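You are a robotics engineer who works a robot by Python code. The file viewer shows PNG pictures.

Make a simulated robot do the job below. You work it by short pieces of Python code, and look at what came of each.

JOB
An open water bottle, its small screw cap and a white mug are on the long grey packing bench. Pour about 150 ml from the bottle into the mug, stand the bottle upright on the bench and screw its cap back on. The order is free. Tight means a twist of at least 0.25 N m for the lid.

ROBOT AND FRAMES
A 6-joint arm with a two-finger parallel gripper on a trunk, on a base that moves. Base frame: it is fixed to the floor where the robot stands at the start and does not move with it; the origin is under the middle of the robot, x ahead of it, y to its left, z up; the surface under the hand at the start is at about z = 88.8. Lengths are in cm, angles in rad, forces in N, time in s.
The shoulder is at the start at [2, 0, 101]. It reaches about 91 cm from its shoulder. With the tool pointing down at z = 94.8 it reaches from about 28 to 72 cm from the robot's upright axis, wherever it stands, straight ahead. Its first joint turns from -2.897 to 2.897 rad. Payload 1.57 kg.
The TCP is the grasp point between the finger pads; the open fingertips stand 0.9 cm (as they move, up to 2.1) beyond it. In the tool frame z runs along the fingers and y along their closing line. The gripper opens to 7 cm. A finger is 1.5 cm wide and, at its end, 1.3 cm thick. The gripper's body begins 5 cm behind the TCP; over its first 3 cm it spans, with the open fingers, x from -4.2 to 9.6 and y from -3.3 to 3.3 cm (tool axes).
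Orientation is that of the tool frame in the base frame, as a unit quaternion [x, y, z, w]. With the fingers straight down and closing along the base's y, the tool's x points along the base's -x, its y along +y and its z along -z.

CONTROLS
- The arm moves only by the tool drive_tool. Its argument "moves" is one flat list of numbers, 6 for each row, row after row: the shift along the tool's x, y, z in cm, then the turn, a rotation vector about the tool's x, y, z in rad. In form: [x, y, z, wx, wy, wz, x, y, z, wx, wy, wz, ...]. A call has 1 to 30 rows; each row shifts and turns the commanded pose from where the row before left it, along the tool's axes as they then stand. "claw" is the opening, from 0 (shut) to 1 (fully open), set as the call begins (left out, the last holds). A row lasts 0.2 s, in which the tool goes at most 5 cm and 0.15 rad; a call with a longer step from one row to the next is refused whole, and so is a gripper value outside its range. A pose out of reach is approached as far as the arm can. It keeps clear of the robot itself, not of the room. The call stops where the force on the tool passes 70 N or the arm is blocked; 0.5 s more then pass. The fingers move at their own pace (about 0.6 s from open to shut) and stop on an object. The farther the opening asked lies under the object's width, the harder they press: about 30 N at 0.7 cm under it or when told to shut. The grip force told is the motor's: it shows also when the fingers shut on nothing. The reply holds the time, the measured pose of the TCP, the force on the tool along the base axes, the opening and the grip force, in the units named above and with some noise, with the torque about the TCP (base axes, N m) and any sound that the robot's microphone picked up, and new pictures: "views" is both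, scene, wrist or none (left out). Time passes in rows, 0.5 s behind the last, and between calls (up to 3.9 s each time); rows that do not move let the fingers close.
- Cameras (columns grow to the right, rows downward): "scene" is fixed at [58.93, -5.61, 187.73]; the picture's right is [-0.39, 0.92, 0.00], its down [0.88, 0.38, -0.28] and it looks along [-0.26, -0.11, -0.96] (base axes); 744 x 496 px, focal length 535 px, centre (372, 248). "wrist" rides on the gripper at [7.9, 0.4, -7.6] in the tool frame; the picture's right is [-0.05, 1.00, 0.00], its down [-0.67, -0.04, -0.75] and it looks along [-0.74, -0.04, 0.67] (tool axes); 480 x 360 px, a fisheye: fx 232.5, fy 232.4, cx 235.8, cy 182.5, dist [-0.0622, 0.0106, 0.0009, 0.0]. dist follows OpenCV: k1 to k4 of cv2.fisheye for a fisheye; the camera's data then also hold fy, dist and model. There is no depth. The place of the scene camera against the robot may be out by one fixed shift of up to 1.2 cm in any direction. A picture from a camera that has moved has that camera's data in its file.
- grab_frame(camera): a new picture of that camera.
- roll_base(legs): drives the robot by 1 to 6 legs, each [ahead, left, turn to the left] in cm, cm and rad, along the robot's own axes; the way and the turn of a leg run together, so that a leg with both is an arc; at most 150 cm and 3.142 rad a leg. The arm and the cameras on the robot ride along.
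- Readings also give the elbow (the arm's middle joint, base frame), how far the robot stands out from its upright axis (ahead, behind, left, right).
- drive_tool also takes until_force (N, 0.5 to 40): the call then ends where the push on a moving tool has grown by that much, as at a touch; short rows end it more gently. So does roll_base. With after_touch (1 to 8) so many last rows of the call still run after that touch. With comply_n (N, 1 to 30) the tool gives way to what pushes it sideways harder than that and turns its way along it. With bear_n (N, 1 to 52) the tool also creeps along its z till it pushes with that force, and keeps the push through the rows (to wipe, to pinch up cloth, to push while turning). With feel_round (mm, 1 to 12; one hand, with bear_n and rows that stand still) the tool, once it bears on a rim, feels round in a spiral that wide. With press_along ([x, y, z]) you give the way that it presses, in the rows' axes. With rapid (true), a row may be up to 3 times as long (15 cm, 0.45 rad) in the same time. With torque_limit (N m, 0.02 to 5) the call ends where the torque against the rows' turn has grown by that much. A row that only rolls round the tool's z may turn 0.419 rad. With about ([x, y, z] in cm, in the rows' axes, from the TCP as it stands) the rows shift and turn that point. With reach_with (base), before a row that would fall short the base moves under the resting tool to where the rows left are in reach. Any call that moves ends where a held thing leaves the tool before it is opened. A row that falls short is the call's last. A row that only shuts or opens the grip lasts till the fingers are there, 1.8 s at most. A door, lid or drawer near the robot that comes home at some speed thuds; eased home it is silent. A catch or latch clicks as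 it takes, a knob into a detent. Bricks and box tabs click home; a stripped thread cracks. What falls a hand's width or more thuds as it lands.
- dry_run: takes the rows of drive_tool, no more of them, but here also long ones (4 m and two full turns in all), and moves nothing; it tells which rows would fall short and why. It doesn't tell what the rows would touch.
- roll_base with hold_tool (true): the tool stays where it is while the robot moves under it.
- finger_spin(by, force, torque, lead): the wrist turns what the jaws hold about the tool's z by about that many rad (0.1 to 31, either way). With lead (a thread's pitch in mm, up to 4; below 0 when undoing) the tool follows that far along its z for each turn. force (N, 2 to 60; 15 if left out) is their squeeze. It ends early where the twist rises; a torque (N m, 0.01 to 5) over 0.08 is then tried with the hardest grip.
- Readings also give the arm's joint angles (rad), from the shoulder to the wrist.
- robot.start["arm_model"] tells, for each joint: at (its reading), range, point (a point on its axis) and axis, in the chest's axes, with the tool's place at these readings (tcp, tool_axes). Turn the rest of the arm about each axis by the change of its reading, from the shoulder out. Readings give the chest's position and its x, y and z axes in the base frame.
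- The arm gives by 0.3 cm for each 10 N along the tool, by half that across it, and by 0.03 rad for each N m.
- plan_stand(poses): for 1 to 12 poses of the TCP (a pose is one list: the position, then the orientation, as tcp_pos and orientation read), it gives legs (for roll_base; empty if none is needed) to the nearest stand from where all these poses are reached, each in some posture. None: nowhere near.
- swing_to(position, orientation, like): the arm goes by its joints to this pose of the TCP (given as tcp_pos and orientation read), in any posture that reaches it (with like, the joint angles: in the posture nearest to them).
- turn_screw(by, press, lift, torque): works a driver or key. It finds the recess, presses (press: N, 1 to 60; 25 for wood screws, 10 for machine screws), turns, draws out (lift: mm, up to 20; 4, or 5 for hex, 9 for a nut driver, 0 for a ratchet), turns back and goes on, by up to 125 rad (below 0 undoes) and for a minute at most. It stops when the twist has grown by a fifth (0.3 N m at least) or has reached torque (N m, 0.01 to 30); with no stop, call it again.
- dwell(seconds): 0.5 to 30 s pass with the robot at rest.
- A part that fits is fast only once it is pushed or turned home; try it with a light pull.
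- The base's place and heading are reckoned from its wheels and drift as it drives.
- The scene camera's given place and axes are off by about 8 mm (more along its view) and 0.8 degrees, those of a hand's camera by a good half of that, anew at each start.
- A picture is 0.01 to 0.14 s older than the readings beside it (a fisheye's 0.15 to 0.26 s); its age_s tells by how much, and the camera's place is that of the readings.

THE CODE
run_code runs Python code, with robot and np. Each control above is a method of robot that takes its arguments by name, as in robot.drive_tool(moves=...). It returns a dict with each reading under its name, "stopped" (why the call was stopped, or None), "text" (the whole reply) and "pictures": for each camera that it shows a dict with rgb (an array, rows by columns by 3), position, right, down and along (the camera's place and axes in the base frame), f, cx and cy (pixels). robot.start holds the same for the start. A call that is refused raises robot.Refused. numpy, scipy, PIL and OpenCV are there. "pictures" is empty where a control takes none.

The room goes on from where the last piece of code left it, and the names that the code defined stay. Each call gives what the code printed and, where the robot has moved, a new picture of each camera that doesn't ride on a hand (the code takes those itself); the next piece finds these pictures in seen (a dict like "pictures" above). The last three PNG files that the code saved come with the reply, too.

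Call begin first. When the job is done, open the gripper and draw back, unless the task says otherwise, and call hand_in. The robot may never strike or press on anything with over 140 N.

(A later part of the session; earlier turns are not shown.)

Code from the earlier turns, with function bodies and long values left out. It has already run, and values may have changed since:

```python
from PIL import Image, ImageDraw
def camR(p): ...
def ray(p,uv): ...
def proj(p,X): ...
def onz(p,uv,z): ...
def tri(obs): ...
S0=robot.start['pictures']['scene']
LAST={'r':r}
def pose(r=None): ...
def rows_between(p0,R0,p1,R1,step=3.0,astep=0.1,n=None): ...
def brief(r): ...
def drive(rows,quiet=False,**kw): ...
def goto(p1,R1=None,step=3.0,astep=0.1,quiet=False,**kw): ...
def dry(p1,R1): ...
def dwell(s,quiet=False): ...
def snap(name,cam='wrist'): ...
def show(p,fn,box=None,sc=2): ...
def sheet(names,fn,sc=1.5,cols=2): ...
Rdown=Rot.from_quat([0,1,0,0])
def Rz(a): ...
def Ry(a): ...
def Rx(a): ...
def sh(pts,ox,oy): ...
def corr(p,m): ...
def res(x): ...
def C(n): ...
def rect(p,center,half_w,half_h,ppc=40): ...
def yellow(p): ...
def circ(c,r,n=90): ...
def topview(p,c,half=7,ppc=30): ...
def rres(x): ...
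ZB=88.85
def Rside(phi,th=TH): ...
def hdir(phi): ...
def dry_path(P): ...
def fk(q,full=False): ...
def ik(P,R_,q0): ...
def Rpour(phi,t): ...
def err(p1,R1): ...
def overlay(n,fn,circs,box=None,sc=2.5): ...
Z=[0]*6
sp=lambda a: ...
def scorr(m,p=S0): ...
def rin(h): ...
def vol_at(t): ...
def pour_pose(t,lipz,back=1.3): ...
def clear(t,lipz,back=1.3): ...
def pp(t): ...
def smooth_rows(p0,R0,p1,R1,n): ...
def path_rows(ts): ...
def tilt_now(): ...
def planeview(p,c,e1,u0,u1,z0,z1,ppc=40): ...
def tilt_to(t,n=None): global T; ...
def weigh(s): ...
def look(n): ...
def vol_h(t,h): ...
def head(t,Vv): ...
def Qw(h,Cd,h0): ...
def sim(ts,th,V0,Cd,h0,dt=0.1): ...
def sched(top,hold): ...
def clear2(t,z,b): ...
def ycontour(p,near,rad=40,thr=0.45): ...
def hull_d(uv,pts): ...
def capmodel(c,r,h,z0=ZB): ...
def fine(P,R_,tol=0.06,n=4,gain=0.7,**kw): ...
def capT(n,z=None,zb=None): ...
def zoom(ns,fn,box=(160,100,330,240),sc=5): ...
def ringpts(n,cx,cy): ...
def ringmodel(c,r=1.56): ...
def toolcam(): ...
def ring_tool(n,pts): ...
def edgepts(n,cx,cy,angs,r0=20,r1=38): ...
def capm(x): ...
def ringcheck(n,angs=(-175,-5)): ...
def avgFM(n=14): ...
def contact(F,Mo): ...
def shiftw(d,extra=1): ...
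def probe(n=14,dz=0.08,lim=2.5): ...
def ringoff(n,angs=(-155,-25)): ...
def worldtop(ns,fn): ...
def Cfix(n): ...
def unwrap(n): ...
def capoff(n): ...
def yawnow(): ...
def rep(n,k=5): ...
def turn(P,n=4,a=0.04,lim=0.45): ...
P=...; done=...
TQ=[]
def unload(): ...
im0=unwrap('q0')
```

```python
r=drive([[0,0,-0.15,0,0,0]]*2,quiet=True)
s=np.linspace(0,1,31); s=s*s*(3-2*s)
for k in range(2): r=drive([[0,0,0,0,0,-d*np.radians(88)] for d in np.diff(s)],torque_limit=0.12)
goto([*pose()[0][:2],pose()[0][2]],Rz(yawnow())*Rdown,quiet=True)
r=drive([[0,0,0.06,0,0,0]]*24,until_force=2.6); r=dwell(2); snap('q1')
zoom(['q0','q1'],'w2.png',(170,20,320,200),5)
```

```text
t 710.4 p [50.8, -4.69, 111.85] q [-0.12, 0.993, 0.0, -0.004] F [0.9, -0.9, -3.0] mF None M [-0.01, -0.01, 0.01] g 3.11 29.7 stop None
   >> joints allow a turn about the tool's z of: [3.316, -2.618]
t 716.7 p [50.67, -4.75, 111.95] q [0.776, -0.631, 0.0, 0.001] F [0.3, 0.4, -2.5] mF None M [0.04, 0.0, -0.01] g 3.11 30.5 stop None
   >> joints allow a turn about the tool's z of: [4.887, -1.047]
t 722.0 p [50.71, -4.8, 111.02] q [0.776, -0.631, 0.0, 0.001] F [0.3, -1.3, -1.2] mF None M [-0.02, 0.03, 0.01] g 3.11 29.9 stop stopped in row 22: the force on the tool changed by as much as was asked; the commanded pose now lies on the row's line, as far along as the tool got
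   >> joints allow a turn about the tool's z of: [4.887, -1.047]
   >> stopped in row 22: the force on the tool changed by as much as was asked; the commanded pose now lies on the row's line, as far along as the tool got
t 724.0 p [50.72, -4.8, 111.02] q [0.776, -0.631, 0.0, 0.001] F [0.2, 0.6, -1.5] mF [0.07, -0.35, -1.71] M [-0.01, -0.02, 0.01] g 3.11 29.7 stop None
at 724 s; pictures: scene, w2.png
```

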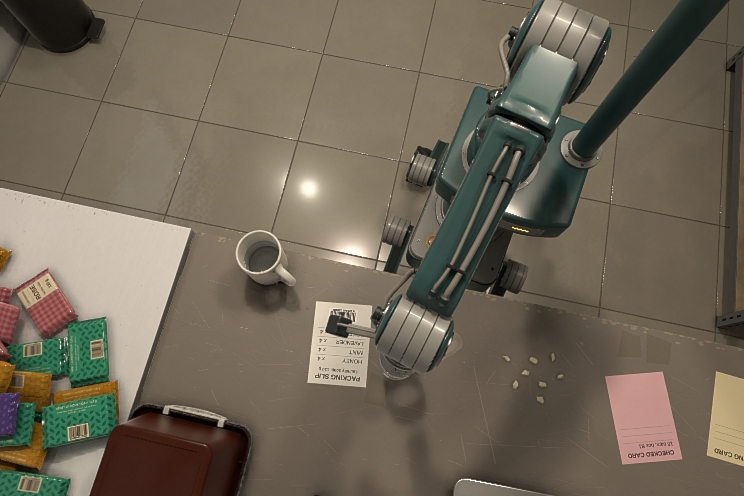

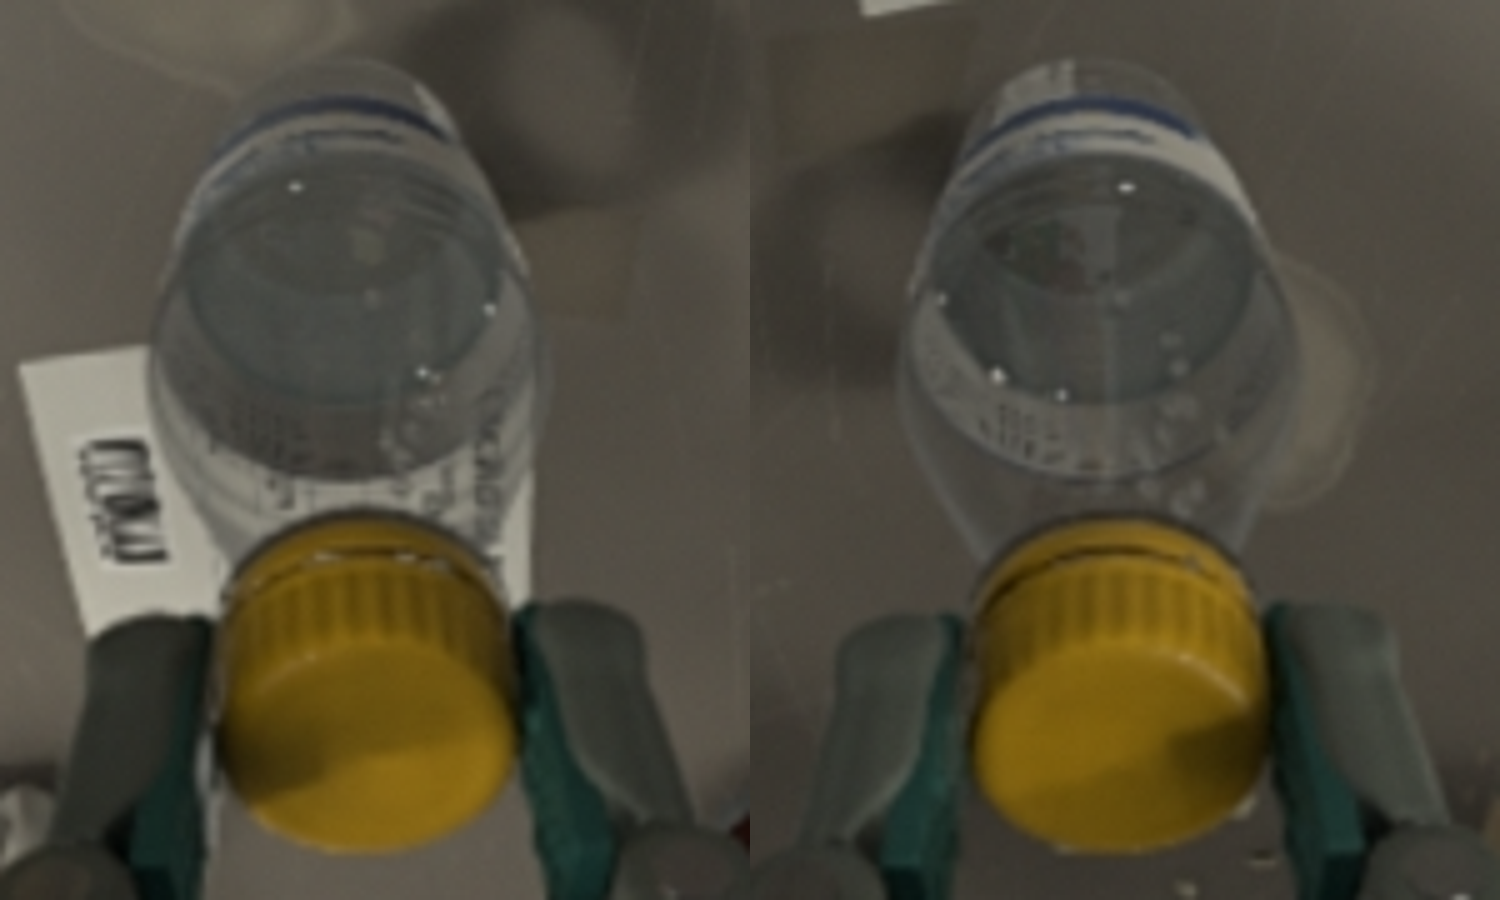

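```python
for i in range(4):
    r=drive([[0,0,0.06,0,0,0]]+[Z]*4,quiet=True); print(r['tcp_pos'],r['mean force'])
    if r['mean force'][2]>-0.4: break
drive([Z]*3,claw=3.6/7,quiet=True); drive([Z]*4,claw=1.0)
p0,R0=pose(); goto(p0+[0,0,3],step=0.6,quiet=True); goto(p0+[0,0,9],step=1.5,quiet=True)
goto([44,-10,121],Rdown,quiet=True); goto([39,-7,118],Rz(10)*Ry(-28)*Rdown,quiet=True); goto([40,-6.6,110],Rz(10)*Ry(-34)*Rdown,quiet=True); dwell(1,True); snap('r0')
goto([40,-14,116],Rdown,quiet=True)
goto([47,-26,113],Ry(22)*Rdown,quiet=True); dwell(1,True); snap('r1')
goto([47,-30,112],Rz(-130)*Rdown,quiet=True); dwell(1,True); snap('r2')
a=rect(C('r0'),[50.7,-4.8,100],5,13,32)
b=topview(C('r1'),[45,-32,ZB],9,46); c=topview(C('b8'),[45,-32,ZB],9,46)
Image.fromarray(np.hstack([a[:828],b[:828]])).save('w.png')
Image.fromarray(np.hstack([c,topview(C('r2'),[45,-32,ZB],9,46)])).save('w2.png')
```

```text
[50.72, -4.8, 111.02] [-0.04, -0.1, -1.81]
[50.73, -4.8, 111.01] [0.21, -0.21, 1.47]
t 729.1 p [50.69, -4.8, 111.02] q [0.776, -0.631, -0.001, 0.003] F [0.4, 0.1, 0.4] mF [-0.07, 0.05, 0.12] M [0.0, -0.01, 0.0] g 6.97 0.0 stop None
   >> joints allow a turn about the tool's z of: [4.887, -1.047]
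at 752 s; pictures: scene, w.png, w2.png
```

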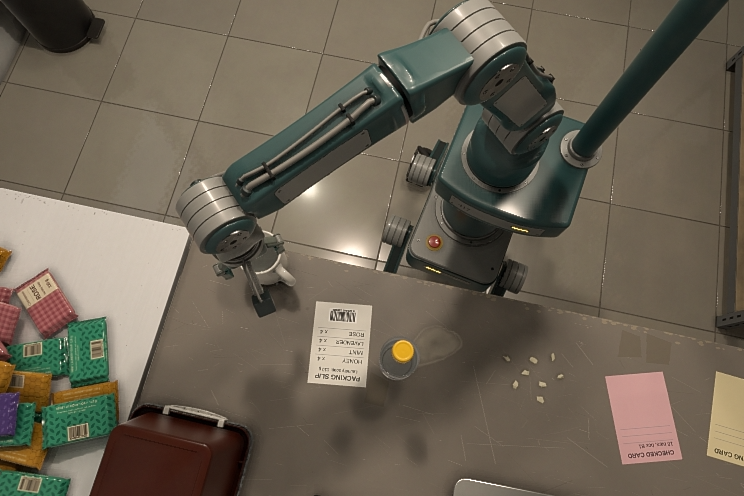

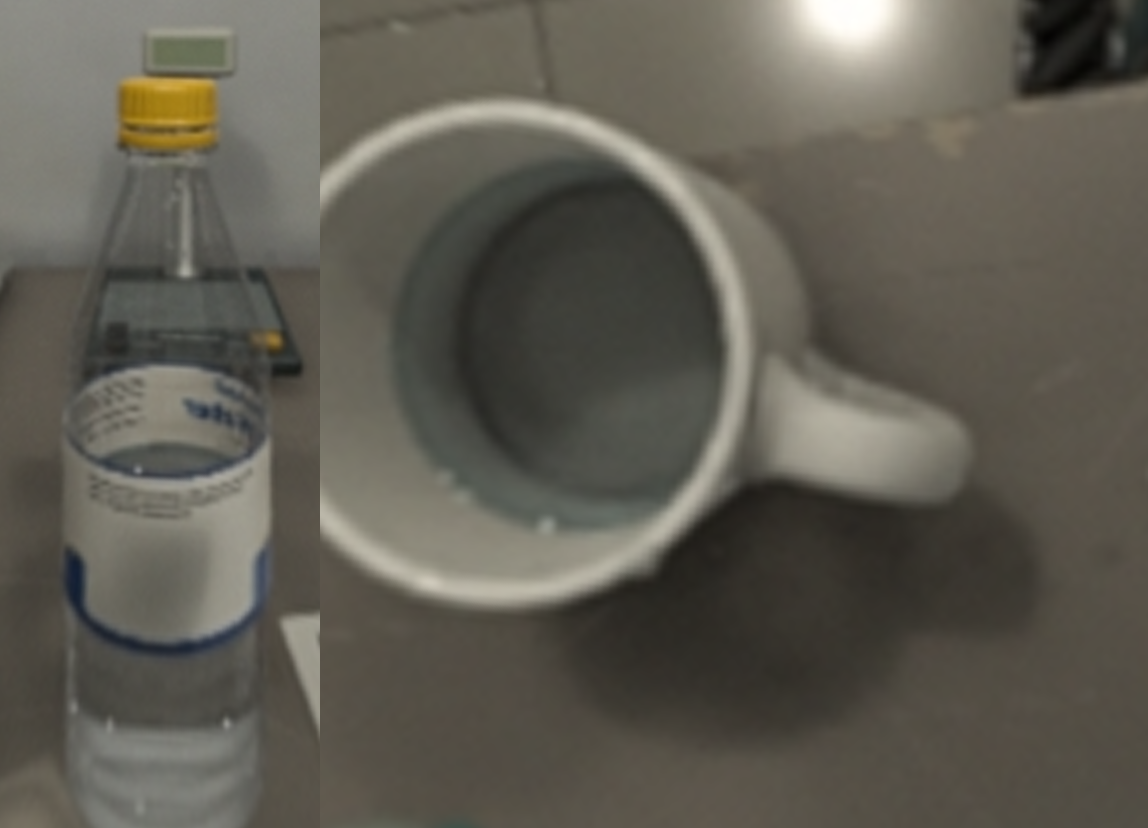

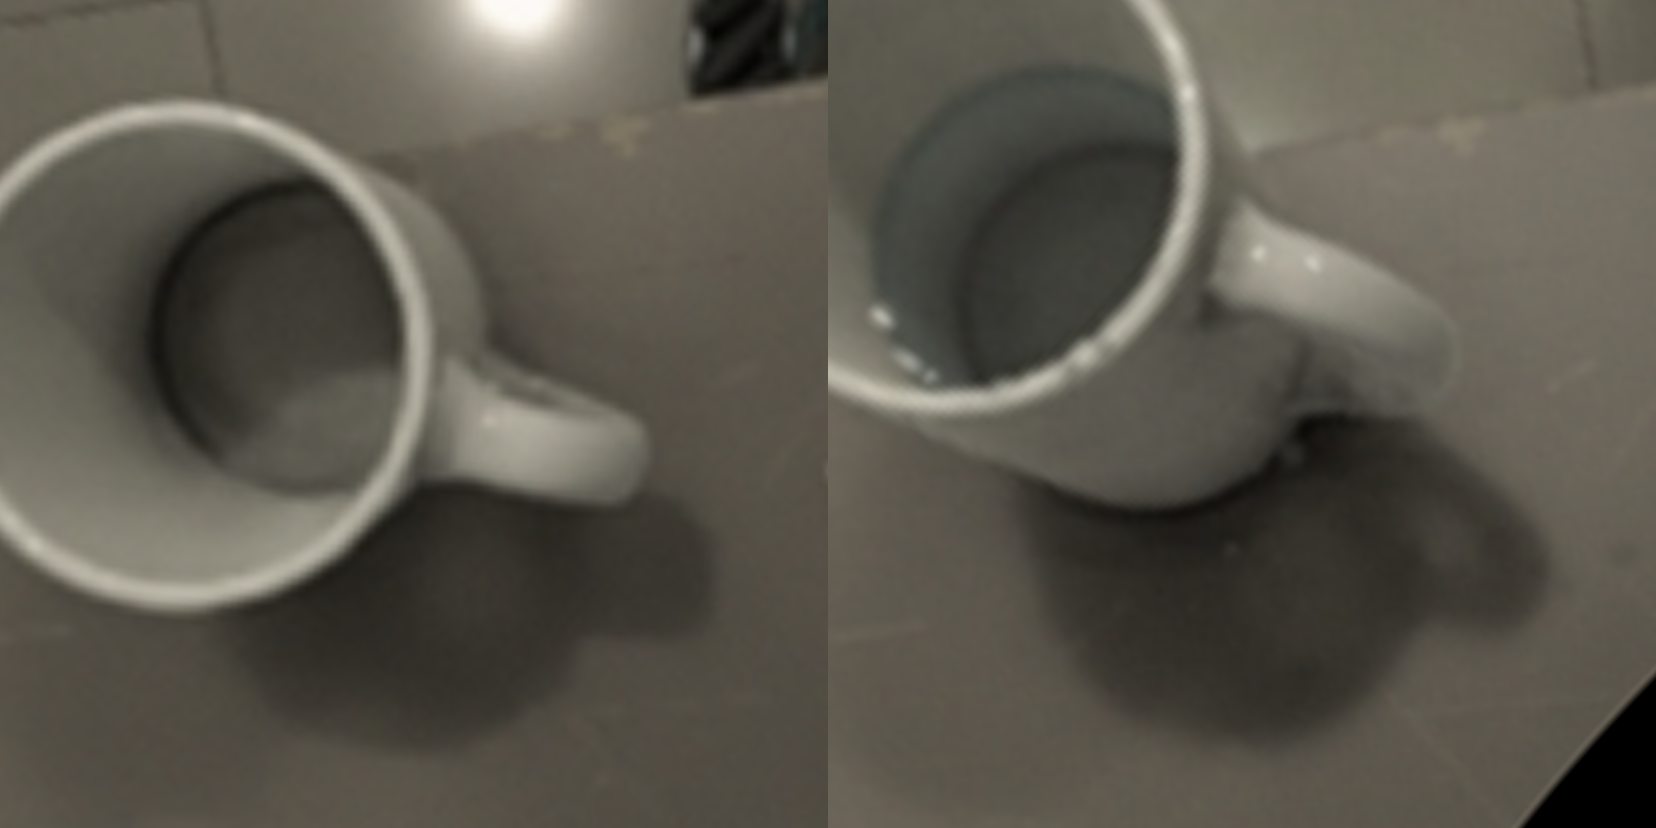

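```python
goto([42,-24,124],Rz(-60)*Rdown,quiet=True); goto([36,-14,128],Rdown); dwell(3)
Sf=robot.grab_frame(camera='scene')['pictures']['scene']
Image.fromarray(np.vstack([S0['rgb'][200:],Sf['rgb'][200:]])).resize((1488,1184),Image.BICUBIC).save('s3.png')
```

```text
t 757.3 p [35.99, -14.1, 127.94] q [0.001, 1.0, -0.003, 0.001] F [-0.5, 0.1, 0.3] mF None M [0.01, 0.01, 0.04] g 6.97 0.0 stop None
   >> joints allow a turn about the tool's z of: [3.316, -2.618]
t 760.3 p [36.0, -14.13, 127.9] q [0.002, 1.0, -0.002, 0.0] F [0.7, -0.2, 0.8] mF [-0.05, -0.14, 0.09] M [0.01, 0.03, 0.0] g 6.97 0.0 stop None
at 760 s; pictures: scene, s3.png
```

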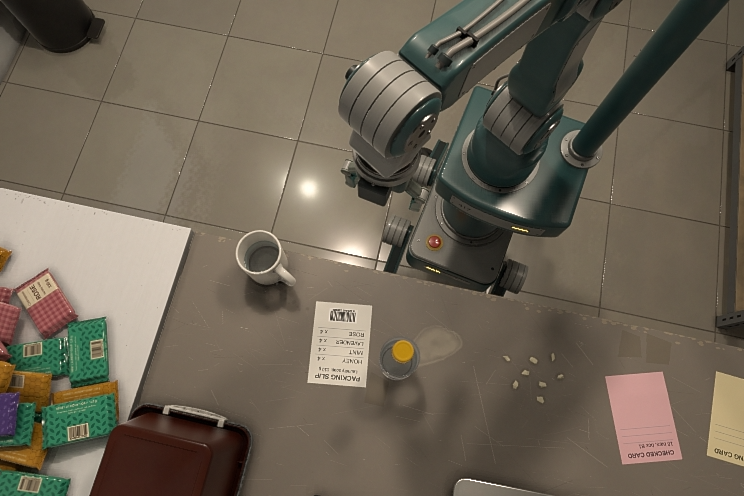

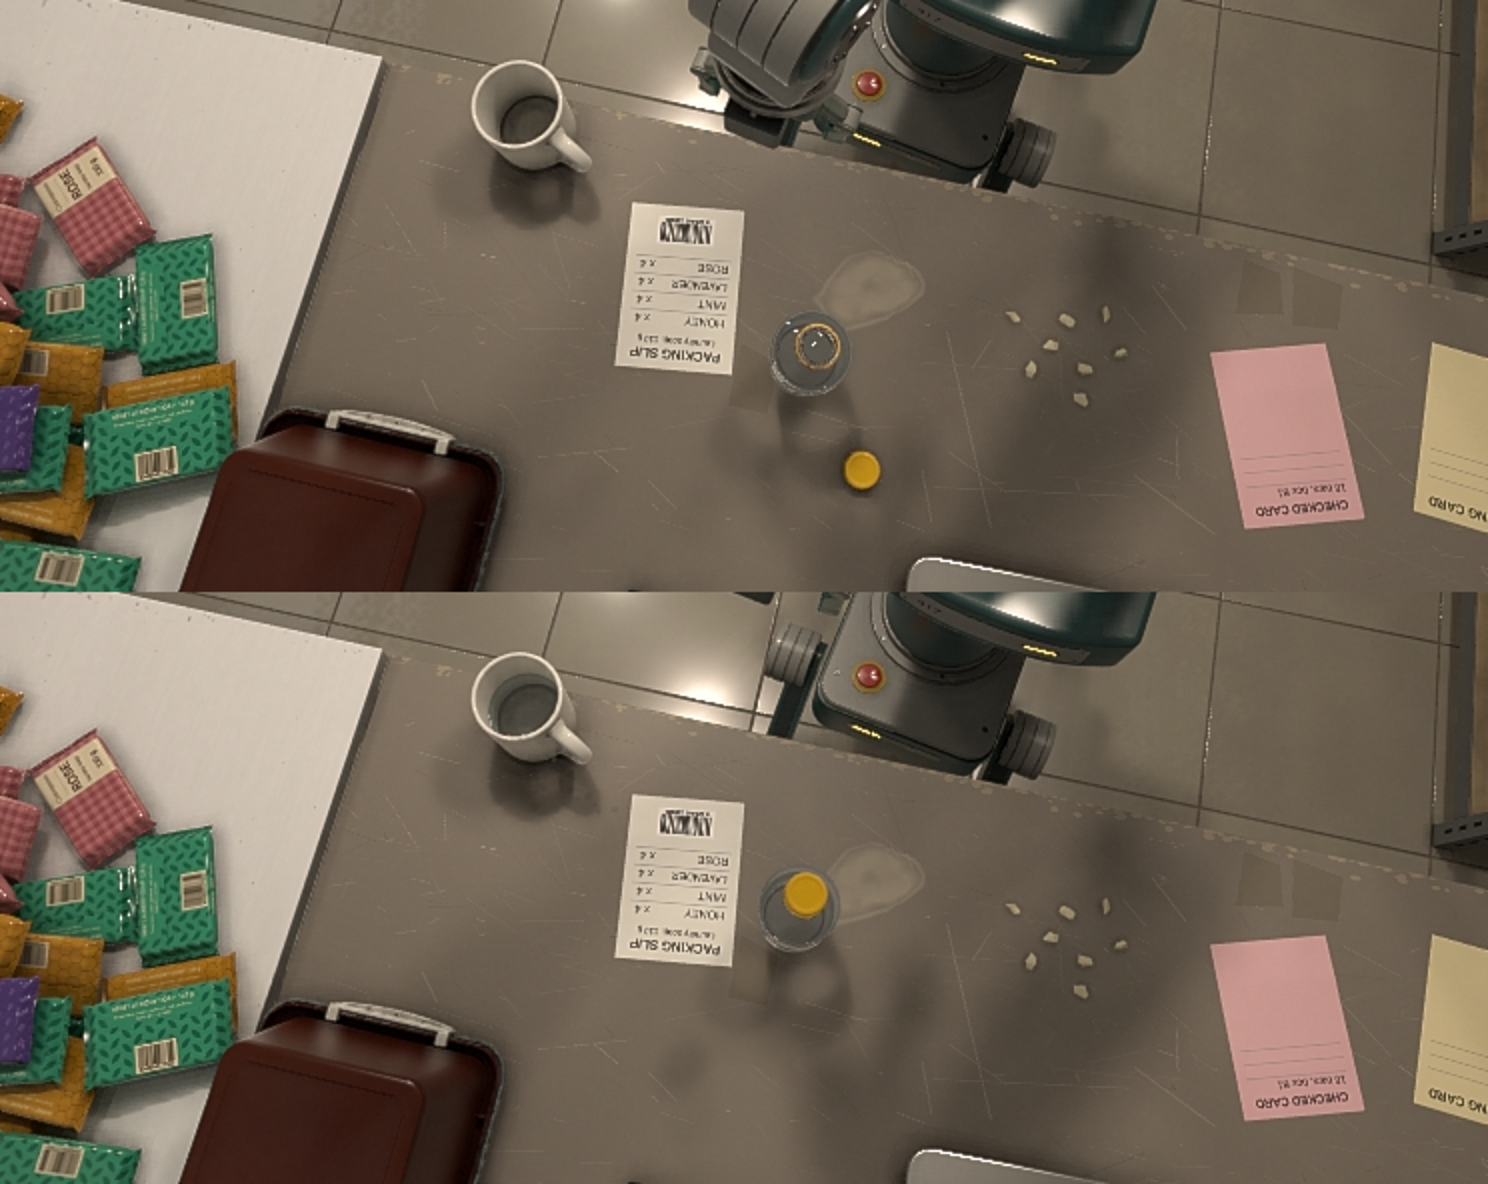

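Request:
hand_in()

```text
Handed in.
```

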